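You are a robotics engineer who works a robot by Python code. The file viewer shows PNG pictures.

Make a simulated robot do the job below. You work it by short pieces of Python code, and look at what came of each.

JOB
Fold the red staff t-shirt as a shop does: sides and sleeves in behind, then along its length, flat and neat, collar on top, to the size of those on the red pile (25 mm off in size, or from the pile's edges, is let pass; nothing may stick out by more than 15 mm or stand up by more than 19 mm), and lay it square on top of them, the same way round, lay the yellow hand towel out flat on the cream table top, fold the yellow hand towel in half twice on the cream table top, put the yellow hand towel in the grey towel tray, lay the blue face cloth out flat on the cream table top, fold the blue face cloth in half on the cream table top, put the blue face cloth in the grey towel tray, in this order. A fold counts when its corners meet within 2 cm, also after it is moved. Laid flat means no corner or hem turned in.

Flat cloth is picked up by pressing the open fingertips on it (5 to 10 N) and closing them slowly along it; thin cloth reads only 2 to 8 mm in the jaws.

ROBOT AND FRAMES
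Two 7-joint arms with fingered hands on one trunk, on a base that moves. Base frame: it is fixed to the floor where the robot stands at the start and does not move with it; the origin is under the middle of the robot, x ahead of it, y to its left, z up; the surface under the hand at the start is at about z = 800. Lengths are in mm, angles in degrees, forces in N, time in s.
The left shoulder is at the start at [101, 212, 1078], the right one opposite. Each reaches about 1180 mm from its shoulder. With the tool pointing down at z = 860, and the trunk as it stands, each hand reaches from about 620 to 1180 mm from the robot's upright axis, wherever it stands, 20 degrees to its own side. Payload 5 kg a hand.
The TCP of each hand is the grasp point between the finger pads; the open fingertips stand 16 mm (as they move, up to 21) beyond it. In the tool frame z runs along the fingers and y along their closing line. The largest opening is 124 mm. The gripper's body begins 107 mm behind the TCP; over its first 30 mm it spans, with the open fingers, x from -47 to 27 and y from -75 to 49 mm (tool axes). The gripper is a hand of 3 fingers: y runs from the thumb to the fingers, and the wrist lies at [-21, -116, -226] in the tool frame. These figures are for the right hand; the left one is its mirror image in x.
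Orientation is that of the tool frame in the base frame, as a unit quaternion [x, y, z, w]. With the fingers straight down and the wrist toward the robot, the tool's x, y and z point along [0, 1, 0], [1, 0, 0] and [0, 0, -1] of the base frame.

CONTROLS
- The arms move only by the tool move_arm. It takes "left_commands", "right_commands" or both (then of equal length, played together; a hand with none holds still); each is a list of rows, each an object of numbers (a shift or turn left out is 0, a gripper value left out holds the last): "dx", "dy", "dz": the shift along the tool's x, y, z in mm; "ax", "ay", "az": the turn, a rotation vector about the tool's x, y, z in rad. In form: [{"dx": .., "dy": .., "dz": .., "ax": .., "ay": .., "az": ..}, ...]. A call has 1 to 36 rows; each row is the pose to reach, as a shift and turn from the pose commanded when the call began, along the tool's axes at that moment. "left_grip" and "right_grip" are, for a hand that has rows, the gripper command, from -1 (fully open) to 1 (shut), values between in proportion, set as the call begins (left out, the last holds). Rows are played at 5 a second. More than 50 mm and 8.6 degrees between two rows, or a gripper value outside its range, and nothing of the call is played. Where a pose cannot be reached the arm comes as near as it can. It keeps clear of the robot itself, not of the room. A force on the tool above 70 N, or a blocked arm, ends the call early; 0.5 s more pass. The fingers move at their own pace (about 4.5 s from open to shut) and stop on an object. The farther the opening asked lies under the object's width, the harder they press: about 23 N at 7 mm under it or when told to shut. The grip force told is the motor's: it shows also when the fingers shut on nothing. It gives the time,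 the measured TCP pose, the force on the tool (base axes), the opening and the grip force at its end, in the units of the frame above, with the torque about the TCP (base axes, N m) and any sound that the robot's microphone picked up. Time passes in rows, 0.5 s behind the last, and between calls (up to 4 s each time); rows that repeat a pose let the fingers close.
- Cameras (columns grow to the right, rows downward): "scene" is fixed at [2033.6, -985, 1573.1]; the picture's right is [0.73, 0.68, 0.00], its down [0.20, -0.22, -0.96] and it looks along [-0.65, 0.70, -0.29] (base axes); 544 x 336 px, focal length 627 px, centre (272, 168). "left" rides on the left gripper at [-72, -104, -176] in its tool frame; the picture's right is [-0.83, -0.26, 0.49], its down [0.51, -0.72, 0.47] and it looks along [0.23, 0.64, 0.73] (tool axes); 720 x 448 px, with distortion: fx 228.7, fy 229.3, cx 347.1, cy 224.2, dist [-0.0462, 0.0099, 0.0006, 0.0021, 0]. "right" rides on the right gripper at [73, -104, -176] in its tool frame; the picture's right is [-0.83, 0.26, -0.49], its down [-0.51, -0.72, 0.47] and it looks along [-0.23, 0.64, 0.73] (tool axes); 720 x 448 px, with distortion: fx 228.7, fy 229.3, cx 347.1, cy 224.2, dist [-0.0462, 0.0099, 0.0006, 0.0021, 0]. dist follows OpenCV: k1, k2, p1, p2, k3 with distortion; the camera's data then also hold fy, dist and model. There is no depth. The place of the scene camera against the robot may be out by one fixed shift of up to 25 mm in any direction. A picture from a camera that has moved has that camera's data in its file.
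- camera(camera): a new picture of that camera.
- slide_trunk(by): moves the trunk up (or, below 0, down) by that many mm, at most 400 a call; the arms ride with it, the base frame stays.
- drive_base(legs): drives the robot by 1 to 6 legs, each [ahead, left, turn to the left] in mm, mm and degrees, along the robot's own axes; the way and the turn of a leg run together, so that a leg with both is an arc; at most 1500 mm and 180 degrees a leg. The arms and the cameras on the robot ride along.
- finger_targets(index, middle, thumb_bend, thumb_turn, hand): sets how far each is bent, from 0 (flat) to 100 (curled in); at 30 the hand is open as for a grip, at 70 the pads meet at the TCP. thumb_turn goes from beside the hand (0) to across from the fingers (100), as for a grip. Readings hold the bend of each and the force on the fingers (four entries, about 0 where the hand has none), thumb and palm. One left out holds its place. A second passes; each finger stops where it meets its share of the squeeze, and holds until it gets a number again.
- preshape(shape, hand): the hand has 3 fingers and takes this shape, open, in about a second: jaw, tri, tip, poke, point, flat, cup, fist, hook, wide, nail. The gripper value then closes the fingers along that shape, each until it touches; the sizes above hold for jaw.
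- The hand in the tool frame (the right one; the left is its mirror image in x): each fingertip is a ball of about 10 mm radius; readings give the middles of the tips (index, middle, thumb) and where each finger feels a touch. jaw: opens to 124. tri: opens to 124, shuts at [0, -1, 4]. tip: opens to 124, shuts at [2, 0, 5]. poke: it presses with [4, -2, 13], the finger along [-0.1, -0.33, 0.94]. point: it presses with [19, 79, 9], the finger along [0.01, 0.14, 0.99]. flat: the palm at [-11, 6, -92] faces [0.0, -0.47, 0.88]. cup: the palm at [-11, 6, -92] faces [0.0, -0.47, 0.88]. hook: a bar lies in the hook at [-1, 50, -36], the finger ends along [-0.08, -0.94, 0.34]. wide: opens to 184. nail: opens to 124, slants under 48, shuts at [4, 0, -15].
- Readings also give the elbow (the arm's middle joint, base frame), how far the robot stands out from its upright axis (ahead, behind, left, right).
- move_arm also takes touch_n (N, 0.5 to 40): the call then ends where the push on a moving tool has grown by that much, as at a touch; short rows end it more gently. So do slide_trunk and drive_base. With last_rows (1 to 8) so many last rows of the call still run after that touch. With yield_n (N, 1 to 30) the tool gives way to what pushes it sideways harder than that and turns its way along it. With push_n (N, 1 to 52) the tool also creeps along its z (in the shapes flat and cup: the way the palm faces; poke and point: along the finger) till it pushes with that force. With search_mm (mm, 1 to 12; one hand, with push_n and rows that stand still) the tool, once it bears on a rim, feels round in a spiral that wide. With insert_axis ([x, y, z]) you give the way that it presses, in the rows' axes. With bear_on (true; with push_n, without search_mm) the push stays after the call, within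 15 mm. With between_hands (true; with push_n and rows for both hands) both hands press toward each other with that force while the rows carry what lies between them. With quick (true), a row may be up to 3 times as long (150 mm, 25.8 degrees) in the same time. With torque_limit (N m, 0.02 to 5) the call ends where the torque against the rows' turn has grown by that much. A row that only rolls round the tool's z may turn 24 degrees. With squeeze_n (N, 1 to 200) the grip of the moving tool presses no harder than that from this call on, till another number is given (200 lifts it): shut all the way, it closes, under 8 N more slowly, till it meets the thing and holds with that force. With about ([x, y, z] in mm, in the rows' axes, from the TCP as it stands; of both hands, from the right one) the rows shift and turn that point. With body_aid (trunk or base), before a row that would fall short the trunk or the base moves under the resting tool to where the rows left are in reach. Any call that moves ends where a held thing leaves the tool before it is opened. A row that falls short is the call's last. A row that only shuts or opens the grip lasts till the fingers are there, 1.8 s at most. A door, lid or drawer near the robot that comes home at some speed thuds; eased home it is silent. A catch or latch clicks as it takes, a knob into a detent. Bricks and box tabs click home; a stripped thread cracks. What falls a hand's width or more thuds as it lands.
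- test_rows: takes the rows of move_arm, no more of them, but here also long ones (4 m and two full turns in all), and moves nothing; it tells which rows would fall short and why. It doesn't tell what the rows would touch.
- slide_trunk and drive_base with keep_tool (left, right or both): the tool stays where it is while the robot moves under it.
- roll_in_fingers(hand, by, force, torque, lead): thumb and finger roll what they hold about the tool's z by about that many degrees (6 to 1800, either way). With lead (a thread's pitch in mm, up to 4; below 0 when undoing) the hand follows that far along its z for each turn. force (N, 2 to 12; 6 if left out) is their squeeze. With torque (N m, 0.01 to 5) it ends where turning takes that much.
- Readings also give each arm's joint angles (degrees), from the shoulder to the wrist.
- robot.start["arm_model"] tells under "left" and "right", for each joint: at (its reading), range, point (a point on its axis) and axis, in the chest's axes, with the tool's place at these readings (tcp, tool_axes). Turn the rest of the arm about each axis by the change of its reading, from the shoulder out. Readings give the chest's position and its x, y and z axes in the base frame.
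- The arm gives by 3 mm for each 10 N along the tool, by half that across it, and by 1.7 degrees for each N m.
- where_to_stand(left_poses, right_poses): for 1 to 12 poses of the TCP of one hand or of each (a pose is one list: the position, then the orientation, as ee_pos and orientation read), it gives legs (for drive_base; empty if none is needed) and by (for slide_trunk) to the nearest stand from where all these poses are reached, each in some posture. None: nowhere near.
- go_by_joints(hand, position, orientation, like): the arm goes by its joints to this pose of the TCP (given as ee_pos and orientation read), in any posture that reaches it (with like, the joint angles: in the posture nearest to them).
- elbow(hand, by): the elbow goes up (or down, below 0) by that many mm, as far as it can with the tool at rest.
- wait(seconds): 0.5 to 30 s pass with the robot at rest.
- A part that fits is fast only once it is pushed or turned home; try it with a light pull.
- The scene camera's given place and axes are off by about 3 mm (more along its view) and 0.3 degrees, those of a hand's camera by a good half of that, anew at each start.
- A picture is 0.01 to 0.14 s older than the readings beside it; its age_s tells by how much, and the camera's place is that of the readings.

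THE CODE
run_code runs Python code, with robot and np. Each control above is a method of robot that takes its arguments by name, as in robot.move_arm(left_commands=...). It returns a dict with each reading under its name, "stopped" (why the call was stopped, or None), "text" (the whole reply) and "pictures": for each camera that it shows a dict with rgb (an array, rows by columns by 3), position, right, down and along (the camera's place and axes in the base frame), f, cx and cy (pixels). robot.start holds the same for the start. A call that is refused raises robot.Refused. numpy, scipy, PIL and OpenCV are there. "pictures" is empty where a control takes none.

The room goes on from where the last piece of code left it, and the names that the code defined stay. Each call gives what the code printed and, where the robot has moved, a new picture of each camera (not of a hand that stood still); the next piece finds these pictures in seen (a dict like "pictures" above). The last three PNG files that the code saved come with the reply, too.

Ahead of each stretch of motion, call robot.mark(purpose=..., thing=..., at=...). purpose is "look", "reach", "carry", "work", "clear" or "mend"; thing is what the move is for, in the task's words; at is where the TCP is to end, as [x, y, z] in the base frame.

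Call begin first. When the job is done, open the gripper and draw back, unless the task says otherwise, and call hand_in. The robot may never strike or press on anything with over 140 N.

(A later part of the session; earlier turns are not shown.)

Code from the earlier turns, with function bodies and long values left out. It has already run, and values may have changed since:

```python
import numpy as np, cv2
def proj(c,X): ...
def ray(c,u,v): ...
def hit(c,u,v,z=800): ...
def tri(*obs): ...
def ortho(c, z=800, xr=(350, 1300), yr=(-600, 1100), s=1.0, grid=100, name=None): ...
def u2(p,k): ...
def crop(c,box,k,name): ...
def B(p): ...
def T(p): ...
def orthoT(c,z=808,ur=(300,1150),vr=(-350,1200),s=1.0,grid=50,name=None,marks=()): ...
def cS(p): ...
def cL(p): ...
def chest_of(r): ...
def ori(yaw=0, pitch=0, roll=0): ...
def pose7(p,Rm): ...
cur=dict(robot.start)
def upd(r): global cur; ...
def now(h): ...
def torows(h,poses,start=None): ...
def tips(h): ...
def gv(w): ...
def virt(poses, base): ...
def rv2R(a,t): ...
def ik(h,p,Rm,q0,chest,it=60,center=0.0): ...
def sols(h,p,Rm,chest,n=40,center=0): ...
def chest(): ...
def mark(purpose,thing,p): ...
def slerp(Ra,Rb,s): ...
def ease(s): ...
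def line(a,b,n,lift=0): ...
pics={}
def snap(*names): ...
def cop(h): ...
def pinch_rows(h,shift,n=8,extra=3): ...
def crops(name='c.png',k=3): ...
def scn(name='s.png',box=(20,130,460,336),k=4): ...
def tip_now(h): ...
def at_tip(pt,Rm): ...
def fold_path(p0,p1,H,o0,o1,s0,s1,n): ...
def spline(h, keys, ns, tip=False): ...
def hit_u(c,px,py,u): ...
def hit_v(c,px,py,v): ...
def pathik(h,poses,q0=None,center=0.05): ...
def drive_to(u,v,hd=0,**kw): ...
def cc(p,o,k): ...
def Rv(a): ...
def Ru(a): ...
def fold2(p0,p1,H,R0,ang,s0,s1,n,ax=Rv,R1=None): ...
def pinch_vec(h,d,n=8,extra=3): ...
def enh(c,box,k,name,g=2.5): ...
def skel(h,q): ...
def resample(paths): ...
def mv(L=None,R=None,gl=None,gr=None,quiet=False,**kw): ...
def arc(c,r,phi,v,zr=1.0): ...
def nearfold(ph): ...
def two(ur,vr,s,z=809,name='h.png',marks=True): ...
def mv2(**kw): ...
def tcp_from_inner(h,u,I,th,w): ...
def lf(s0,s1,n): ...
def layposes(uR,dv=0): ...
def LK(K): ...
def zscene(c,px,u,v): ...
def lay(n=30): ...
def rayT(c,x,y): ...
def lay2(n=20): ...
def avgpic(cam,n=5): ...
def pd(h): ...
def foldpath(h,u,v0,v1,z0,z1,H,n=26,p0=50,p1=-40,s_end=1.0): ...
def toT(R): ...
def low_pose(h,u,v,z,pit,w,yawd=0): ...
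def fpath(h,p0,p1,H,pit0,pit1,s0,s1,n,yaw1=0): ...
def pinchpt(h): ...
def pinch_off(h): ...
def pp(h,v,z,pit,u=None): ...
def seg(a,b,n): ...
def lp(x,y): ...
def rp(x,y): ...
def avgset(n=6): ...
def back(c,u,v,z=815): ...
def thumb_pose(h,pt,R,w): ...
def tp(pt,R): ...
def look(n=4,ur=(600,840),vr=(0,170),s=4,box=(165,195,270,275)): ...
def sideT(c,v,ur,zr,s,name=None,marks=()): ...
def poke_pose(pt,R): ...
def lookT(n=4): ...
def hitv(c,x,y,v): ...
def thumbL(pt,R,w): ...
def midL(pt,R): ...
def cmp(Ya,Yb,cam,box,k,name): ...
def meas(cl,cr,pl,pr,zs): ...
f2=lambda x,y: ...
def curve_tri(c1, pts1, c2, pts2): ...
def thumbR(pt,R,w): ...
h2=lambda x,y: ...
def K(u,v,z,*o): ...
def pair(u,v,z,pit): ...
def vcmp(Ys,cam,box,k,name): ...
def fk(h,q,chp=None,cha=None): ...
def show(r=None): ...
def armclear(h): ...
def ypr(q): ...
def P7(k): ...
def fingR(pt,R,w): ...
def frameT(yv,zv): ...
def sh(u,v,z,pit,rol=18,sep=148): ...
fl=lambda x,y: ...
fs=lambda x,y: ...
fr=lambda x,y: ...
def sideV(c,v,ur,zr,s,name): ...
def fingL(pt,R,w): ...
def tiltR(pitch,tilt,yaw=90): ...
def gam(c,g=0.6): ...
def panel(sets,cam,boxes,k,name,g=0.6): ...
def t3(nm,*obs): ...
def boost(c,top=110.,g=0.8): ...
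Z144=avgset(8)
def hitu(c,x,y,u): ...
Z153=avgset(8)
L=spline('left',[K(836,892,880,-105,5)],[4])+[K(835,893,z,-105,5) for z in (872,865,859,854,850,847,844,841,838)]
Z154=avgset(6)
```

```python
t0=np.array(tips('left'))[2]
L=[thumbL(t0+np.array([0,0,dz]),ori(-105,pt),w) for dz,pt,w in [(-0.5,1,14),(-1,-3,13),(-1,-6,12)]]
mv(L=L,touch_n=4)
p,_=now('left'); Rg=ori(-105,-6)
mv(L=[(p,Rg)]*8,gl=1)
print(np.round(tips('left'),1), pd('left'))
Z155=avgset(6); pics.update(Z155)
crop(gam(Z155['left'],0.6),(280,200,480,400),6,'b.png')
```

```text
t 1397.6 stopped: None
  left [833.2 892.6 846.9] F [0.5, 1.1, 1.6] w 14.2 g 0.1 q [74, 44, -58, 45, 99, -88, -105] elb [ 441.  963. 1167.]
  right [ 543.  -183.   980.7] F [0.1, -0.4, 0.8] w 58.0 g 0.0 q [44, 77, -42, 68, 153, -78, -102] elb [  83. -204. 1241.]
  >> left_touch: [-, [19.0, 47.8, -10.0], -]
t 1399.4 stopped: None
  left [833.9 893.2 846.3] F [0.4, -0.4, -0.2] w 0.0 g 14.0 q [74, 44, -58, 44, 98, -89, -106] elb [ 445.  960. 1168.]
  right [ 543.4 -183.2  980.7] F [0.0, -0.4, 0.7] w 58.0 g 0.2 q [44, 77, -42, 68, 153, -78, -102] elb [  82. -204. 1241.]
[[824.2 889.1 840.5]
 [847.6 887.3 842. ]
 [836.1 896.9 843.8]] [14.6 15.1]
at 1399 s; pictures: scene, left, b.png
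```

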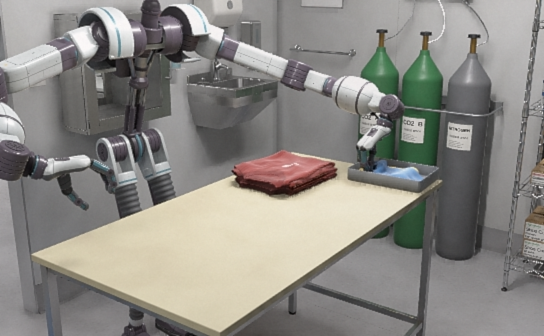

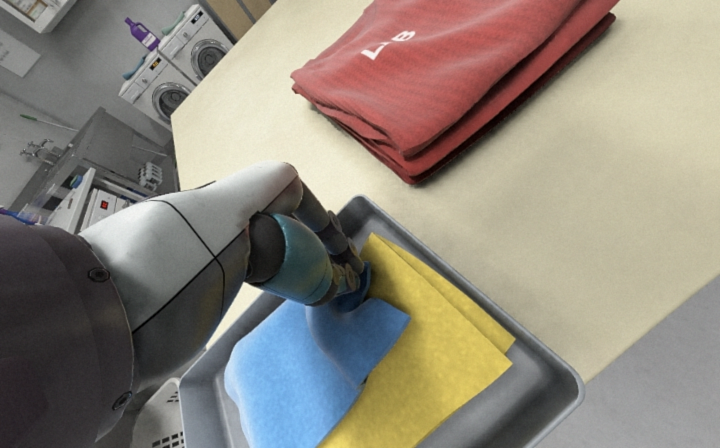

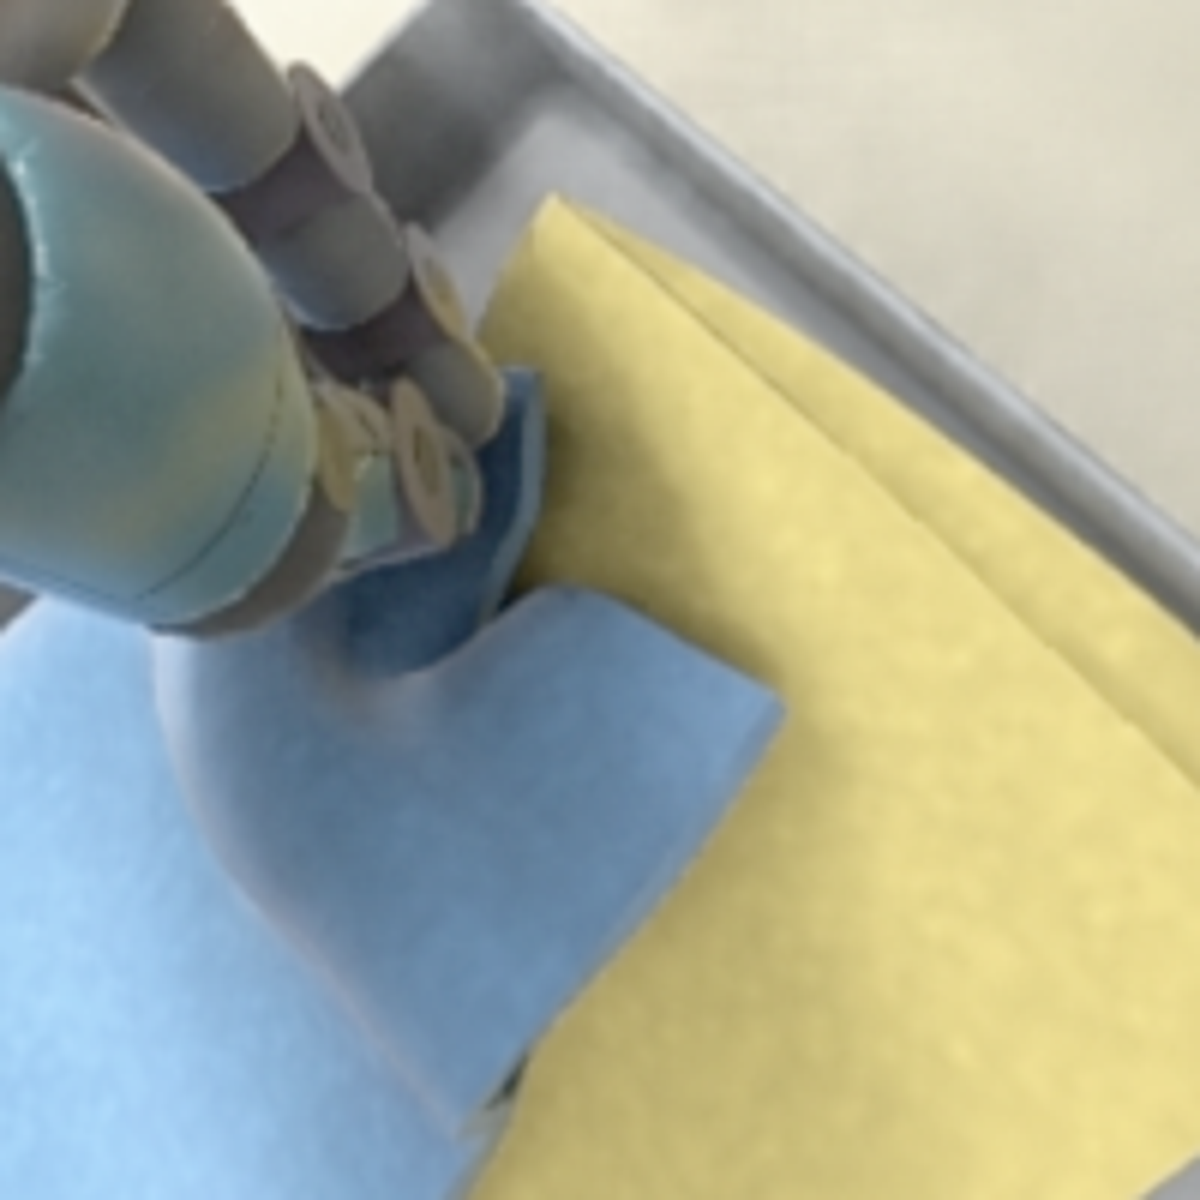

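```python
p,_=now('left')
L=[(p+np.array([du,dv,dz]),ori(-105,pt)) for du,dv,dz,pt in [(0,0,-1.5,-5),(-3,-1,-2,-4),(-8,-3,-2.5,-3),(-13,-5,-3,-2),(-18,-7,-3,-1),(-23,-9,-3,0)]]
mv(L=L,touch_n=5)
print(np.round(tips('left'),1))
Z156=avgset(6); pics.update(Z156)
crop(gam(Z156['left'],0.6),(260,200,500,420),5,'b.png')
crop(Z156['scene'],(330,120,460,205),9,'c.png')
```

```text
t 1401.1 stopped: None
  left [810.8 884.1 843.7] F [1.3, 0.4, 0.5] w 0.0 g 13.6 q [71, 46, -55, 48, 103, -90, -106] elb [ 428.  974. 1157.]
  right [ 543.4 -183.1  980.8] F [0.0, -0.4, 0.7] w 58.0 g 0.2 q [44, 77, -42, 68, 153, -78, -102] elb [  83. -204. 1241.]
[[800.9 879.4 838.6]
 [826.3 878.3 840.8]
 [812.9 887.4 840.8]]
at 1401 s; pictures: scene, left, b.png, c.png
```

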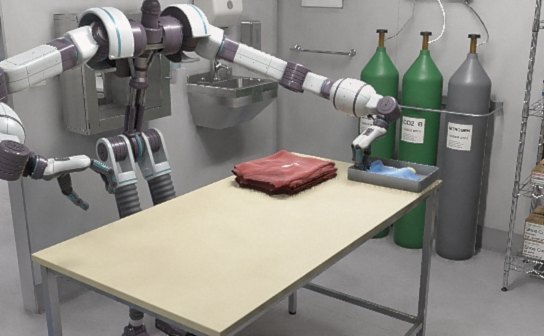

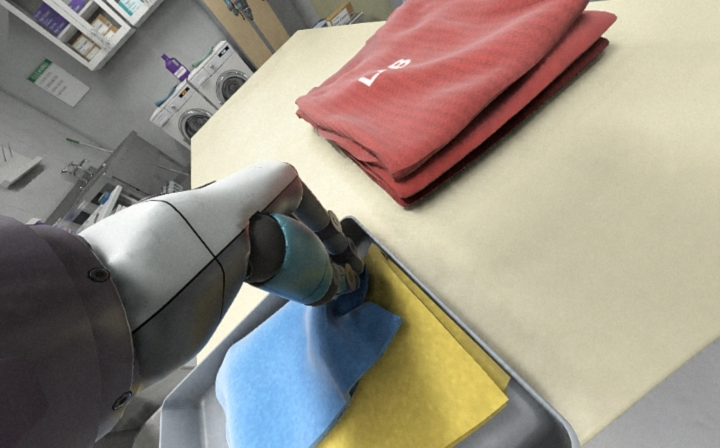

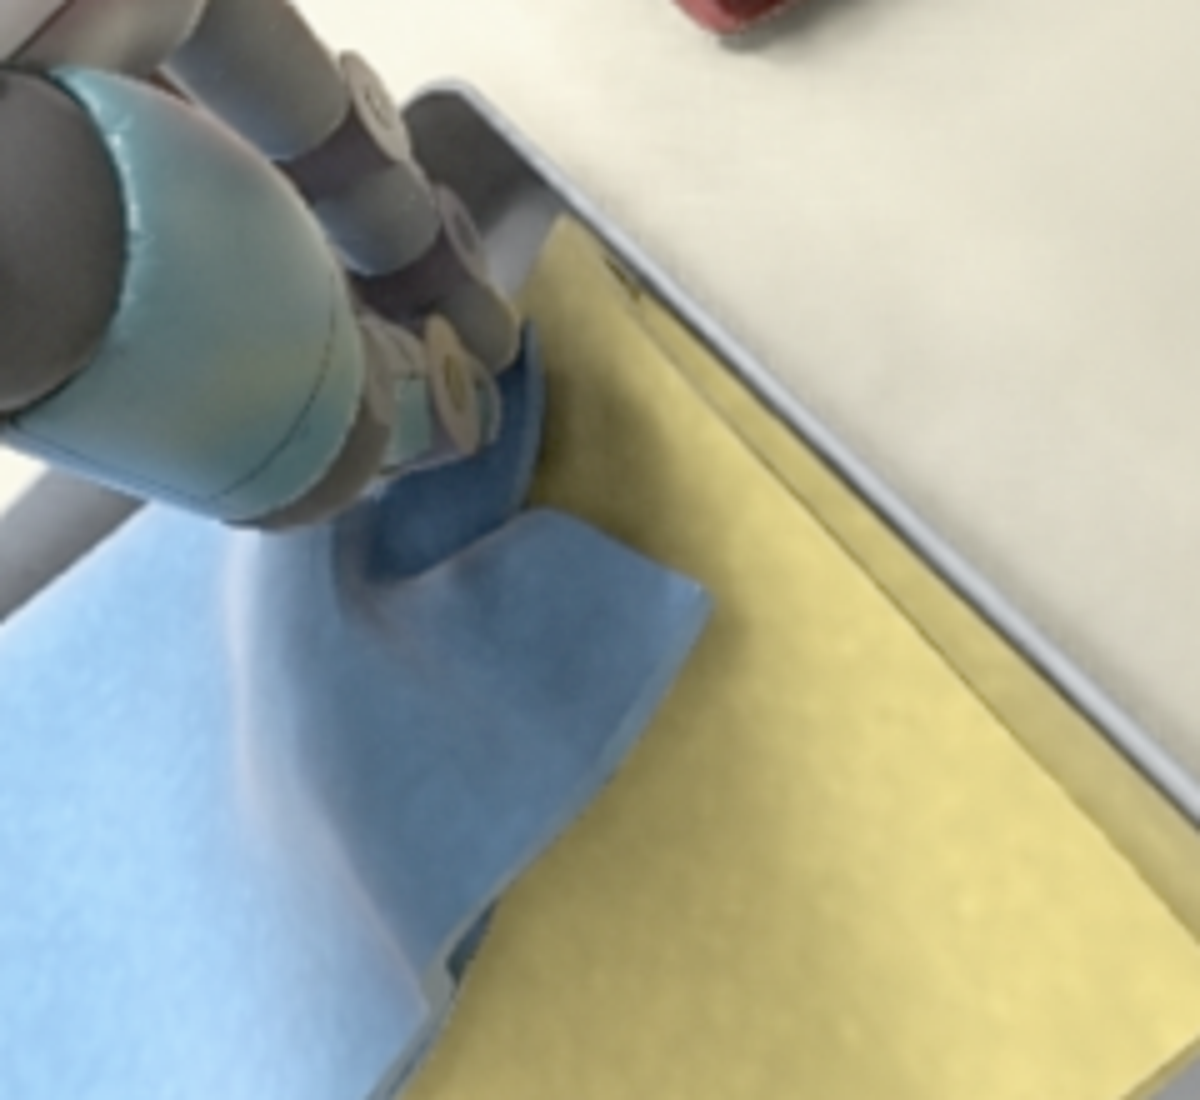

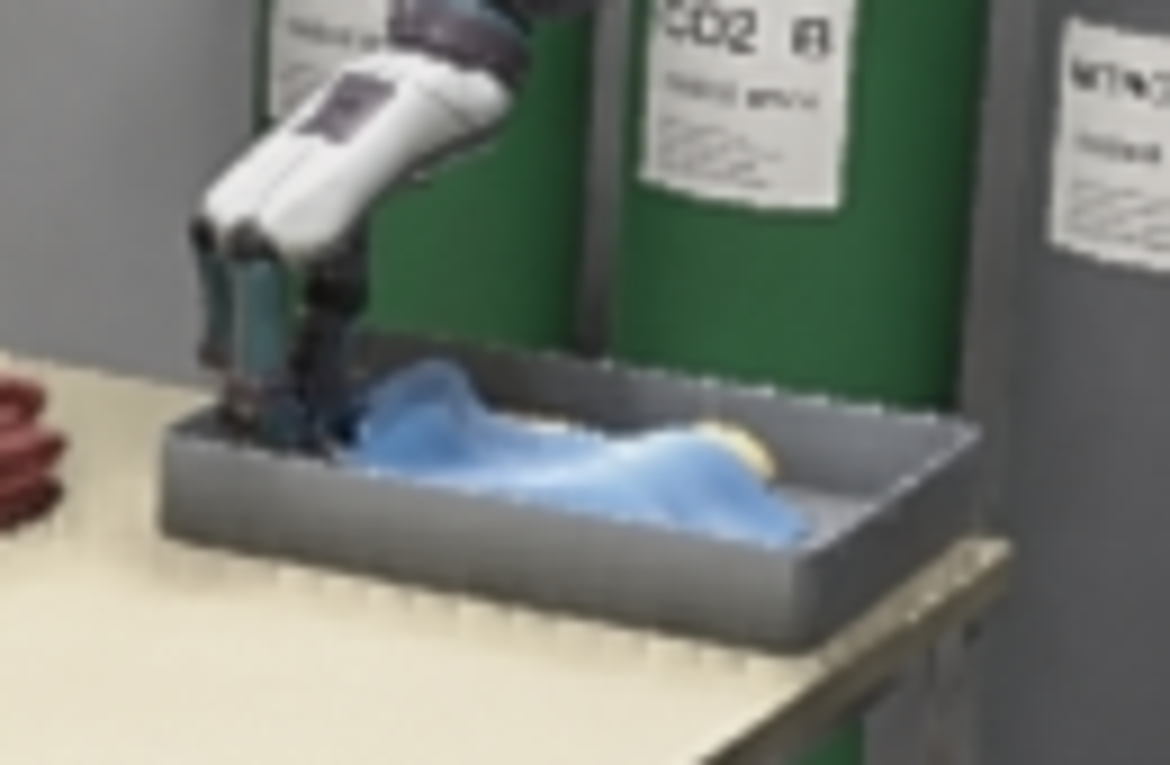

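```python
p,Rn=now('left')
L=[(p+np.array([0,0,dz]),ori(-105,0)) for dz in (5,14,28)]+spline('left',[(p+np.array([2,4,45]),ori(-104,0)),K(830,940,905,-94,1),K(846,985,900,-86,2)],[2,4,4])[2:]
t=robot.test_rows(left_commands=torows('left',L))['text']; print(t[:100])
if t.startswith('every'):
    mark('look','yellow hand towel',L[-1][0])
    mv(L=L,gl=gv(30))
    Z157=avgset(10); pics.update(Z157)
    c=Z157['left']; print(T(np.array(c['position'])).round(0))
    orthoT(gam(c,0.85),z=822,ur=(740,1080),vr=(830,1070),s=3.6,grid=20,name='a.png')
    x,y=back(c,775,1018,820); x=int(x); y=int(y)
    crop(gam(c,0.7),(x-30,y-22,x+30,y+23),16,'c.png'); print(x-30,y-22)
```

```text
every row is in reach
left fingertips at the last pose, as now bent (base frame): [[710.0, 1075.0, 8
t 1403.7 stopped: None
  left [846.7 984.8 898.9] F [0.2, -0.2, -1.0] w 29.8 g 0.1 q [78, 46, -52, 31, 104, -90, -102] elb [ 444.  974. 1194.]
  right [ 543.5 -183.3  980.8] F [-0.1, -0.4, 0.4] w 58.0 g 0.0 q [44, 77, -42, 68, 153, -78, -102] elb [  82. -204. 1241.]
[ 767. 1092. 1071.]
422 278
at 1404 s; pictures: scene, left, a.png, c.png
```

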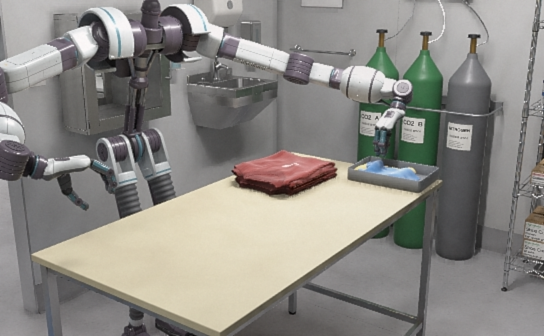

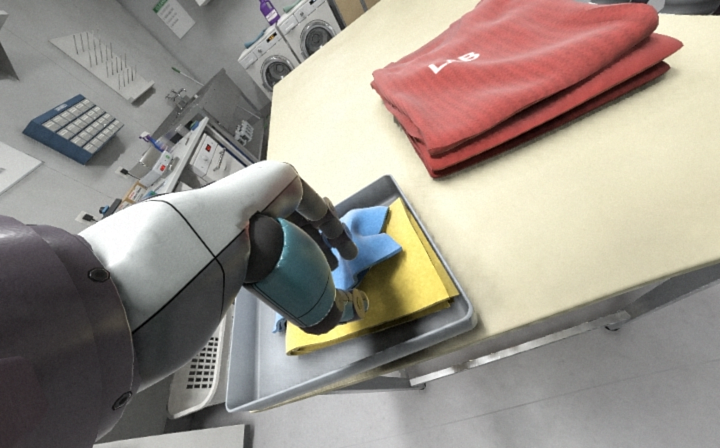

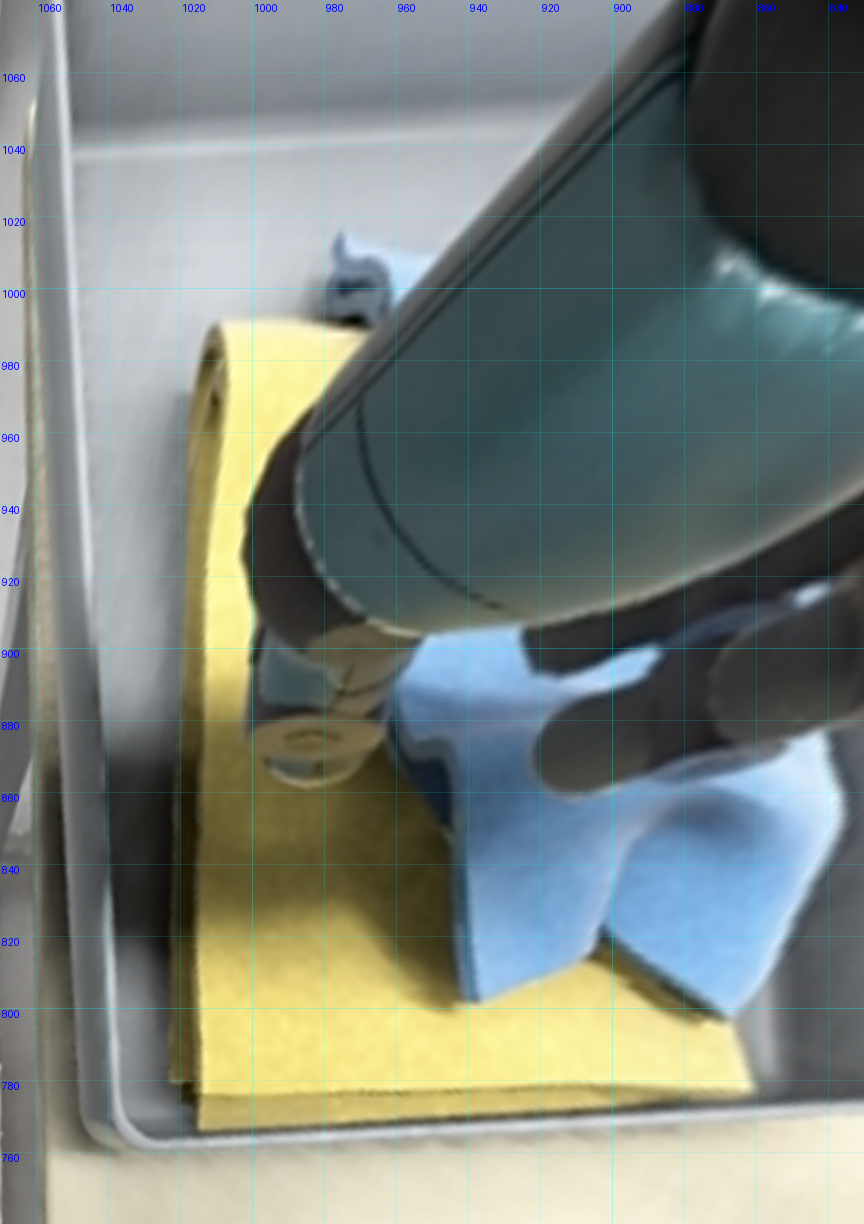

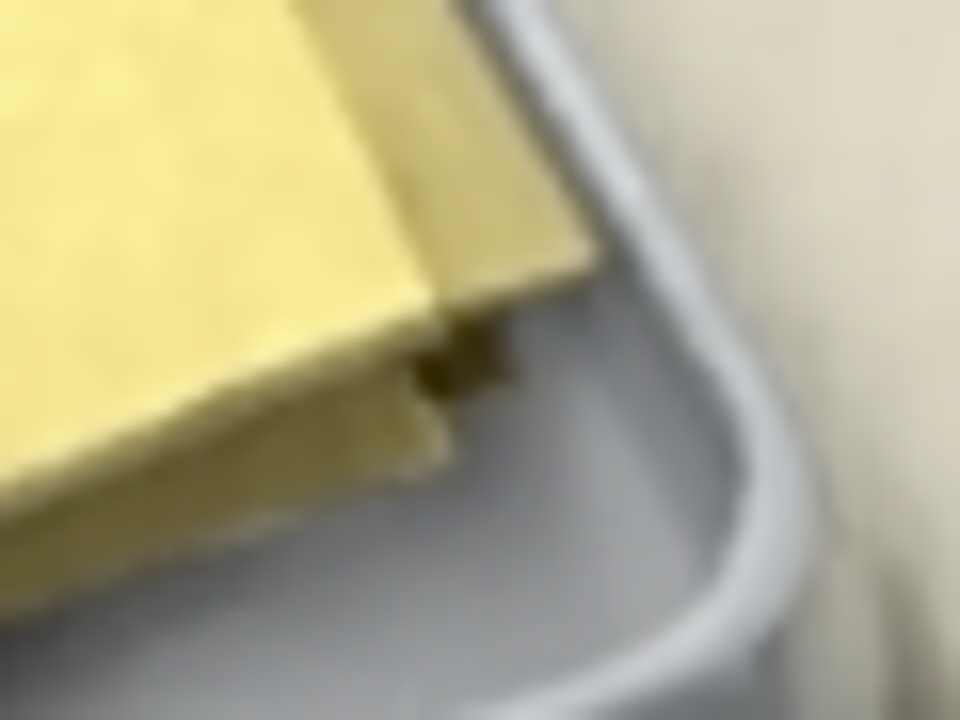

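```python
crop(gam(Z157['left'],0.6),(262,300,307,345),22,'a.png')
crop(gam(Z153['left'],0.7),(240,330,340,448),9,'b.png')
crop(gam(Z144['left'],0.7),(255,325,305,375),20,'c.png')
for yaw in (30,50,70,90):
    P=[K(880,920,1050,0,15),K(900,860,1060,yaw/2,15),K(900,860,1040,yaw,20),K(900,760,980,yaw,20),K(900,680,850,yaw,10),K(900,680,822,yaw,1)]
    print(yaw,robot.test_rows(left_commands=torows('left',P))['text'][:200].replace('\n',' '))
print(robot.start['arm_model']['left']['range'])
```

```text
30 every row is in reach left fingertips at the last pose, as now bent (base frame): [[831.0, 797.0, 816.0], [816.0, 816.0, 817.0], [786.0, 773.0, 817.0]]
50 every row is in reach left fingertips at the last pose, as now bent (base frame): [[827.0, 805.0, 816.0], [806.0, 817.0, 817.0], [792.0, 767.0, 817.0]]
70 every row is in reach left fingertips at the last pose, as now bent (base frame): [[820.0, 811.0, 816.0], [796.0, 816.0, 817.0], [801.0, 763.0, 817.0]]
90 every row is in reach left fingertips at the last pose, as now bent (base frame): [[811.0, 814.0, 816.0], [788.0, 810.0, 817.0], [810.0, 763.0, 817.0]]
[[-66.0, 170.0], [-23.0, 147.0], [-147.0, 147.0], [2.0, 144.0], [-164.0, 164.0], [-115.0, 115.0], [-172.0, 172.0]]
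at 1404 s; pictures: scene, a.png, b.png, c.png
```

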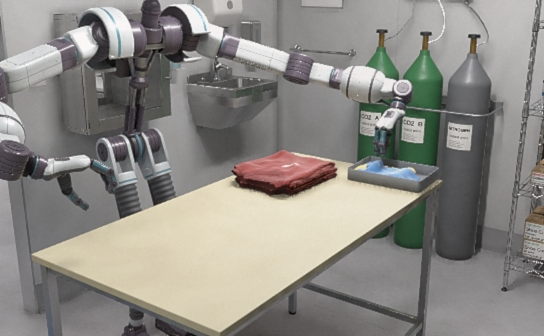

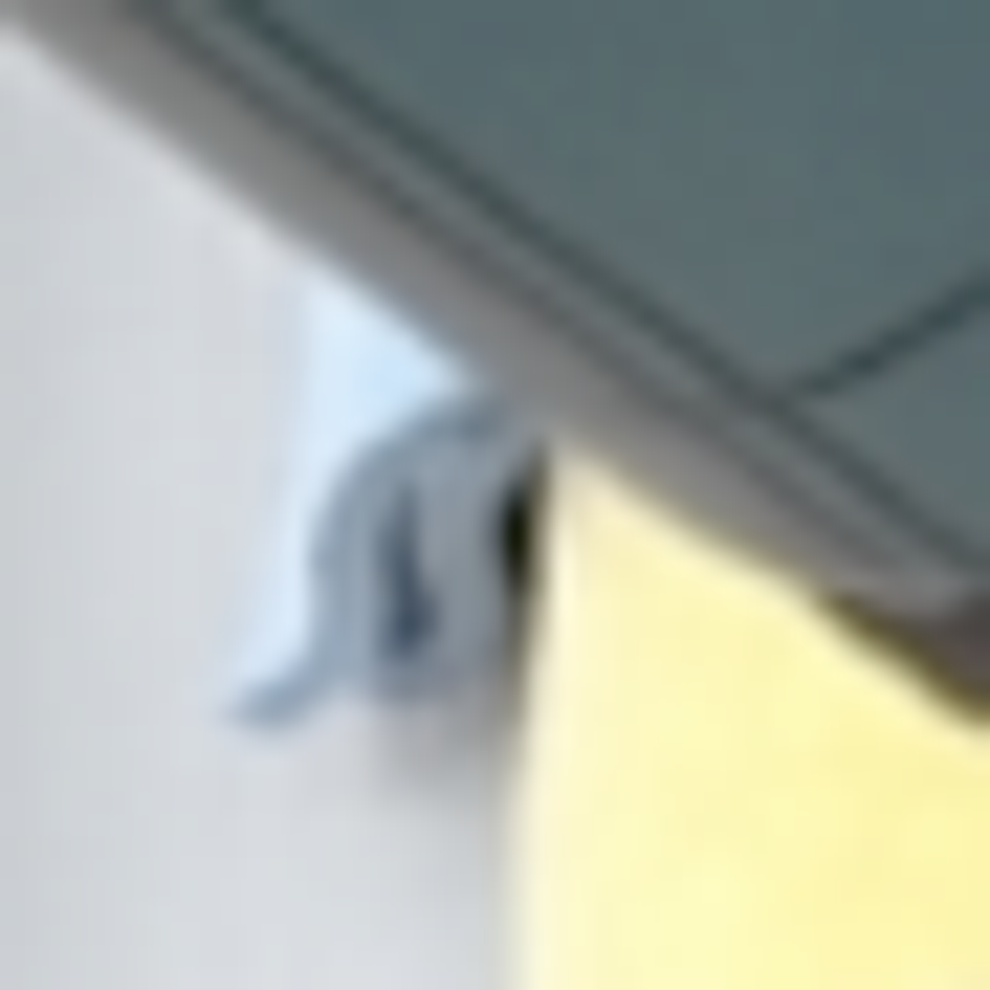

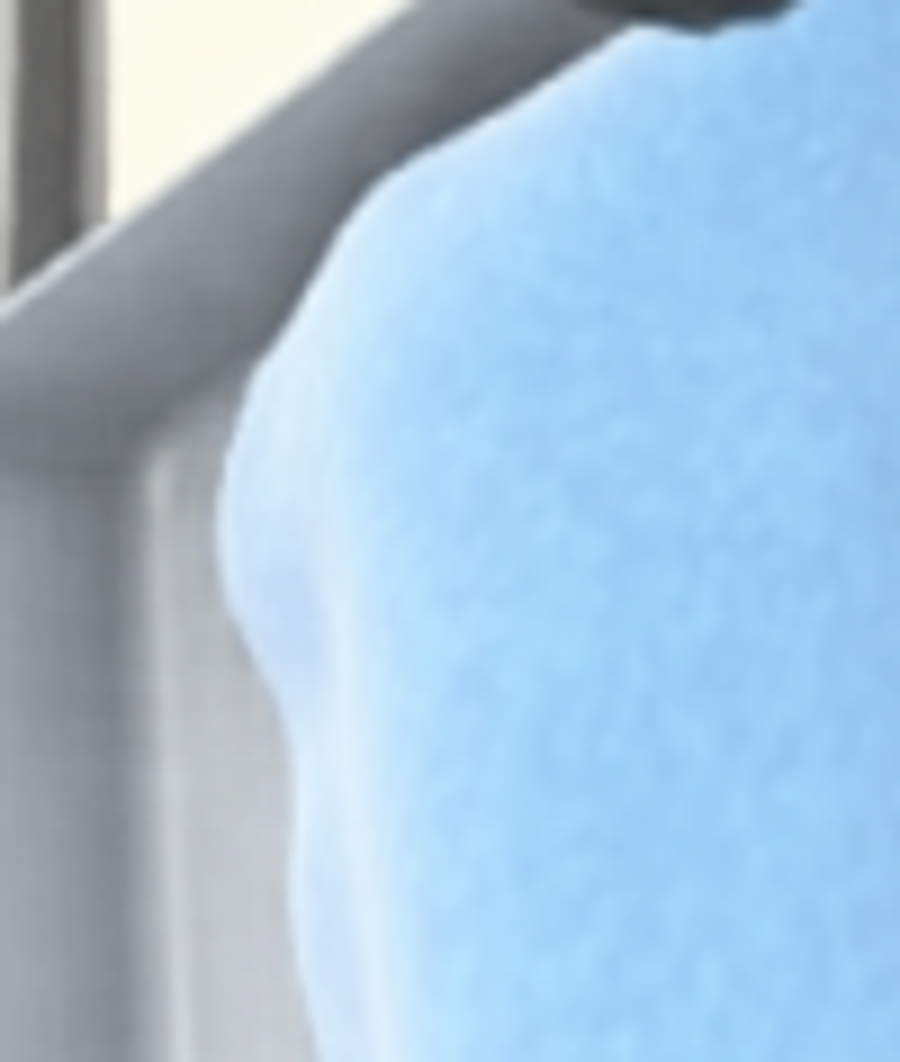

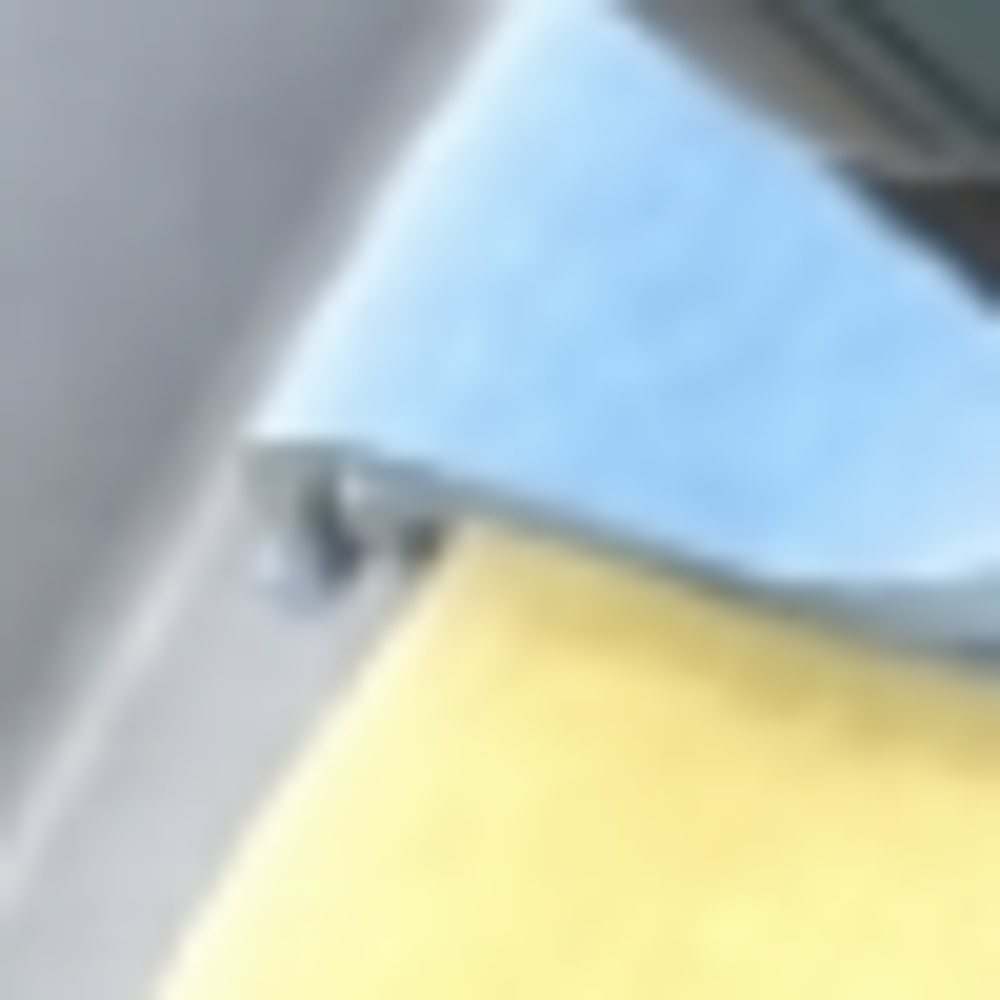

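```python
L=spline('left',[K(858,950,920,-45,1),K(868,915,910,0,0)],[7,7])
assert robot.test_rows(left_commands=torows('left',L))['text'].startswith('every')
mark('mend','blue face cloth',np.array([866,900,853]))
mv(L=L,gl=gv(44))
Z158=avgset(8); pics.update(Z158)
c=Z158['left']; print(T(np.array(c['position'])).round(0))
orthoT(gam(c,0.8),z=855,ur=(760,980),vr=(820,1040),s=4.6,grid=20,name='a.png')
crop(Z158['scene'],(340,140,450,195),11,'c.png')
```

```text
t 1406.9 stopped: None
  left [868.1 915.4 910.2] F [0.3, -0.1, -1.1] w 43.7 g 0.0 q [67, 63, -60, 83, 56, -49, 30] elb [ 336. 1073. 1201.]
  right [ 543.6 -183.3  980.4] F [0.3, -0.1, 0.5] w 58.0 g 0.1 q [44, 77, -42, 68, 153, -78, -102] elb [  83. -204. 1241.]
[ 763.  843. 1086.]
at 1407 s; pictures: scene, left, a.png, c.png
```

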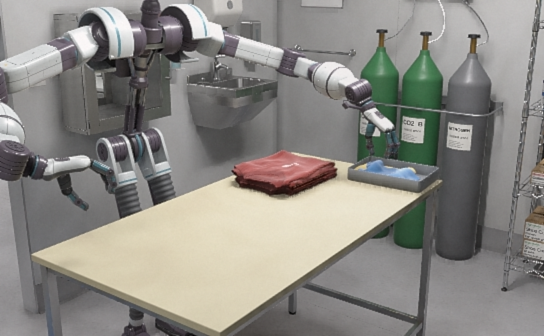

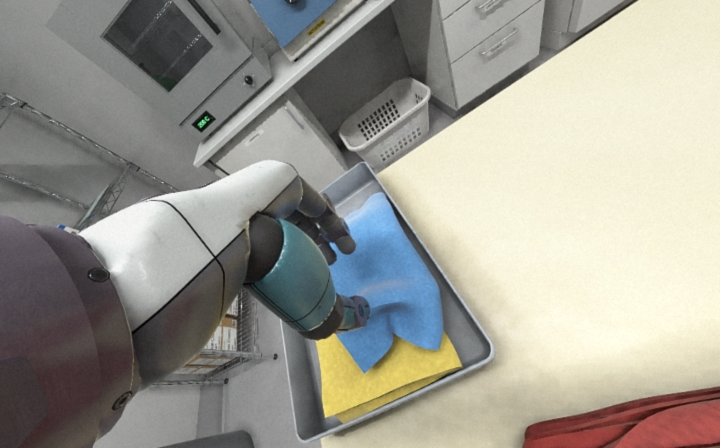

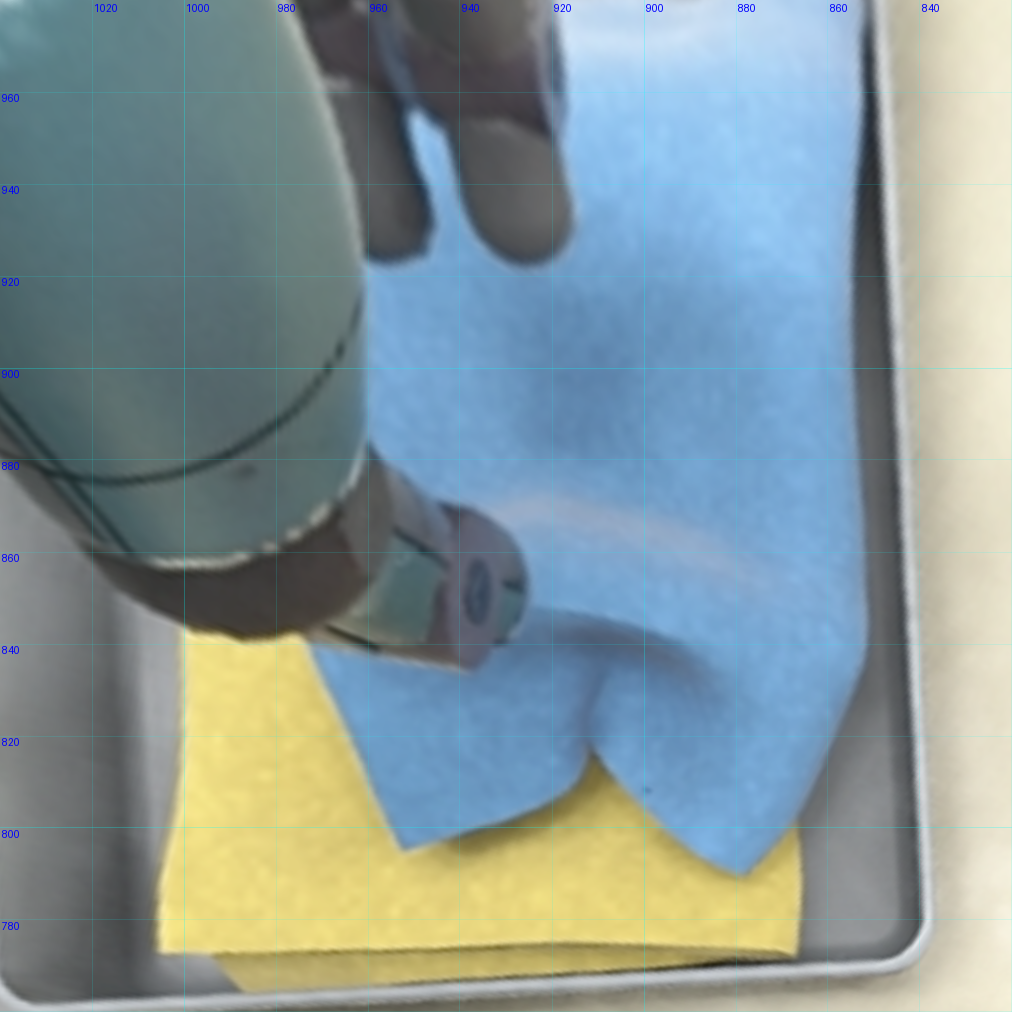

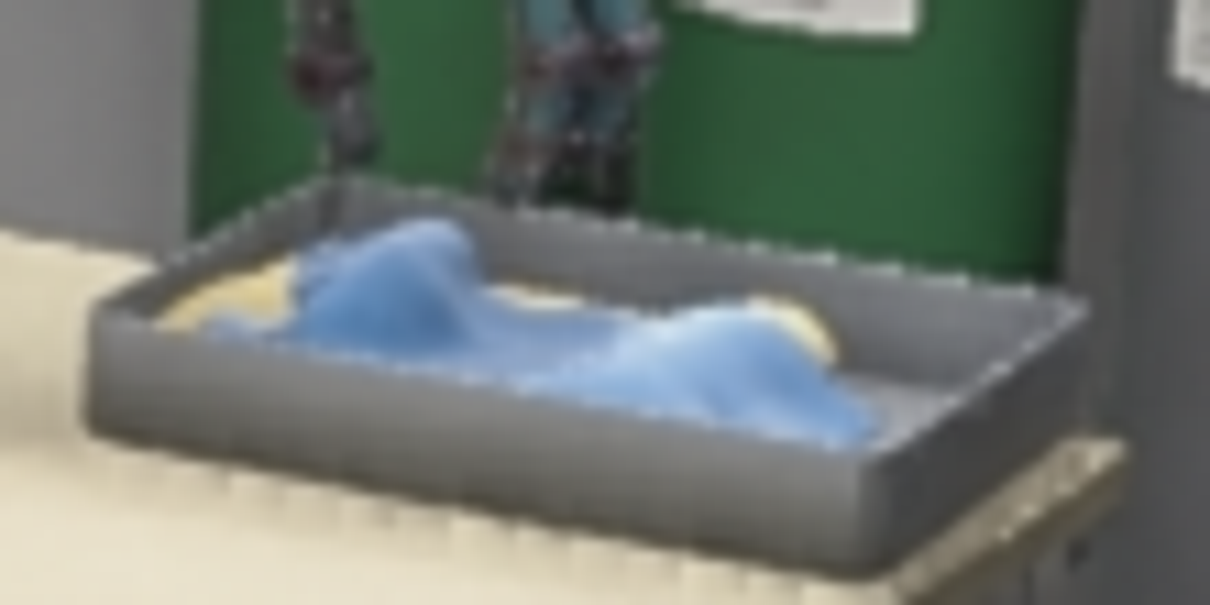

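```python
Rg=ori(-18,0)
L=spline('left',[K(854,899,882,-18,0)],[5])
mv(L=L,gl=gv(34))
mv(L=[K(853,898,z,-18,0) for z in (874,866,859,854,850,847)],touch_n=1.5)
print(np.round(tips('left'),1))
p,_=now('left')
mv(L=[(p,Rg)]*10,gl=1)
print(np.round(tips('left'),1), pd('left'))
Z159=avgset(6); pics.update(Z159)
crop(gam(Z159['left'],0.7),(260,180,520,430),5,'b.png')
```

```text
t 1408.4 stopped: None
  left [853.6 899.2 881.7] F [0.3, 0.0, -1.0] w 35.1 g 0.1 q [65, 63, -60, 80, 71, -43, 4] elb [ 332. 1074. 1194.]
  right [ 543.4 -183.2  980.8] F [-0.2, -0.4, 0.6] w 58.0 g 0.1 q [44, 77, -42, 68, 153, -78, -102] elb [  82. -204. 1241.]
t 1410.4 stopped: None
  left [852.5 898.1 847.4] F [0.4, -0.2, 0.1] w 35.0 g 0.0 q [63, 61, -61, 78, 71, -40, 3] elb [ 334. 1066. 1179.]
  right [ 543.3 -183.2  980.8] F [-0.1, -0.2, 0.6] w 58.0 g 0.0 q [44, 77, -42, 68, 153, -78, -102] elb [  82. -204. 1241.]
[[874.7 882.5 842.6]
 [882.3 905.3 843. ]
 [826.3 906.9 844. ]]
t 1412.6 stopped: None
  left [852.4 898.  847.1] F [0.4, -0.8, 0.5] w 3.2 g 14.3 q [63, 61, -60, 78, 72, -40, 2] elb [ 334. 1066. 1179.]
  right [ 543.3 -183.2  980.8] F [-0.1, -0.3, 0.6] w 58.0 g 0.2 q [44, 77, -42, 68, 153, -78, -102] elb [  83. -204. 1241.]
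[[859.3 886.1 843.5]
 [867.8 910.1 840.9]
 [834.9 903.  842.3]] [29.8 33.7]
at 1413 s; pictures: scene, left, b.png
```

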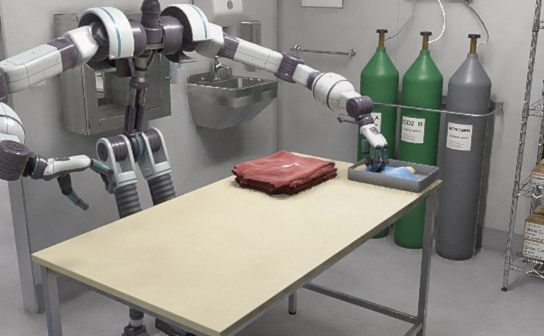

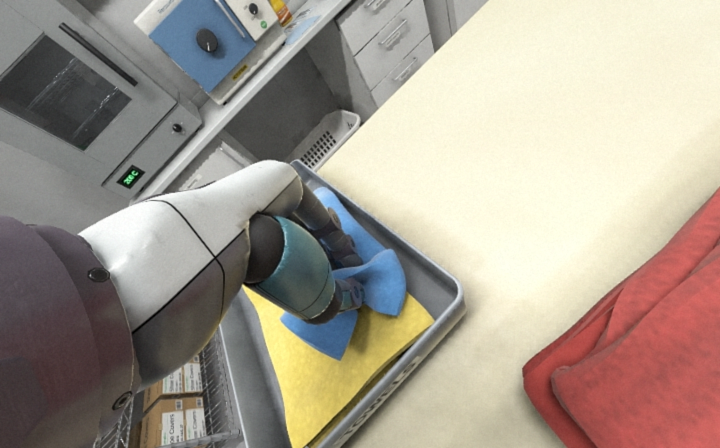

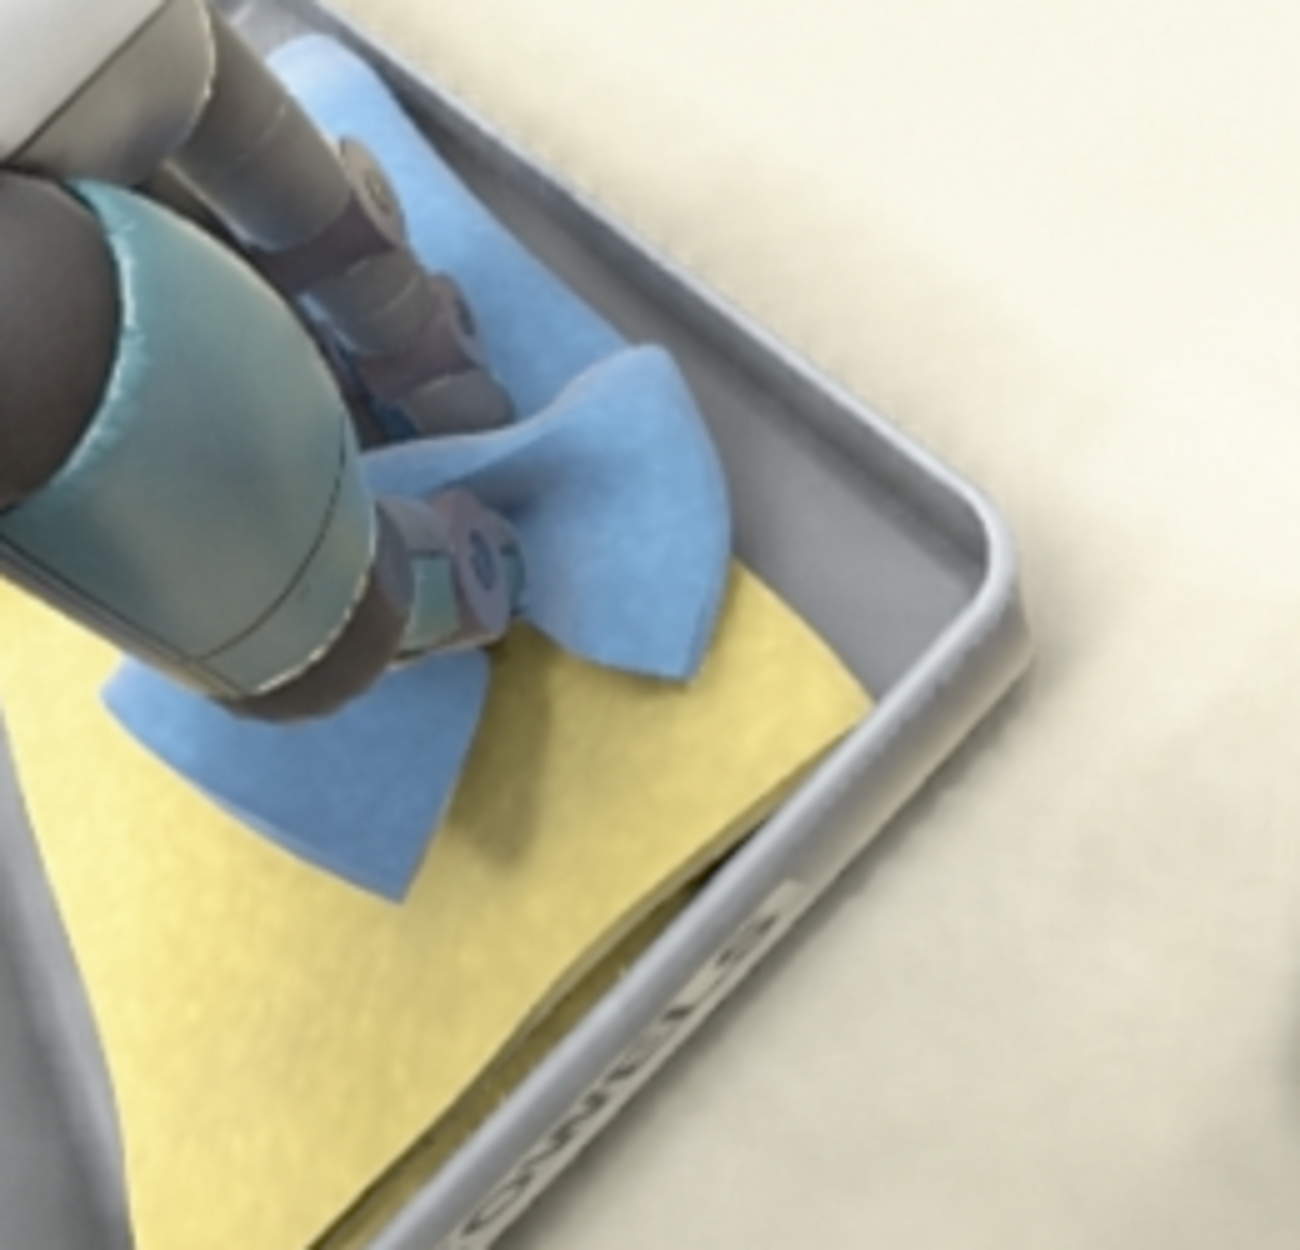

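```python
p,_=now('left')
mv(L=[(p+np.array([du,0,dz]),Rg) for du,dz in [(0,4),(0,10),(1,17),(2,25)]])
print(pd('left'))
Z160=avgset(6); pics.update(Z160)
crop(gam(Z160['left'],0.7),(260,180,520,430),5,'b.png')
crop(Z160['scene'],(340,130,450,195),11,'c.png')
```

```text
t 1413.8 stopped: None
  left [854.9 898.1 871.7] F [0.3, -0.3, -1.4] w 3.2 g 14.1 q [64, 62, -60, 80, 71, -43, 3] elb [ 334. 1070. 1188.]
  right [ 543.4 -183.3  980.7] F [0.0, -0.3, 0.6] w 58.0 g 0.0 q [44, 77, -42, 68, 153, -78, -102] elb [  83. -204. 1241.]
[29.8 33.7]
at 1414 s; pictures: scene, left, b.png, c.png
```

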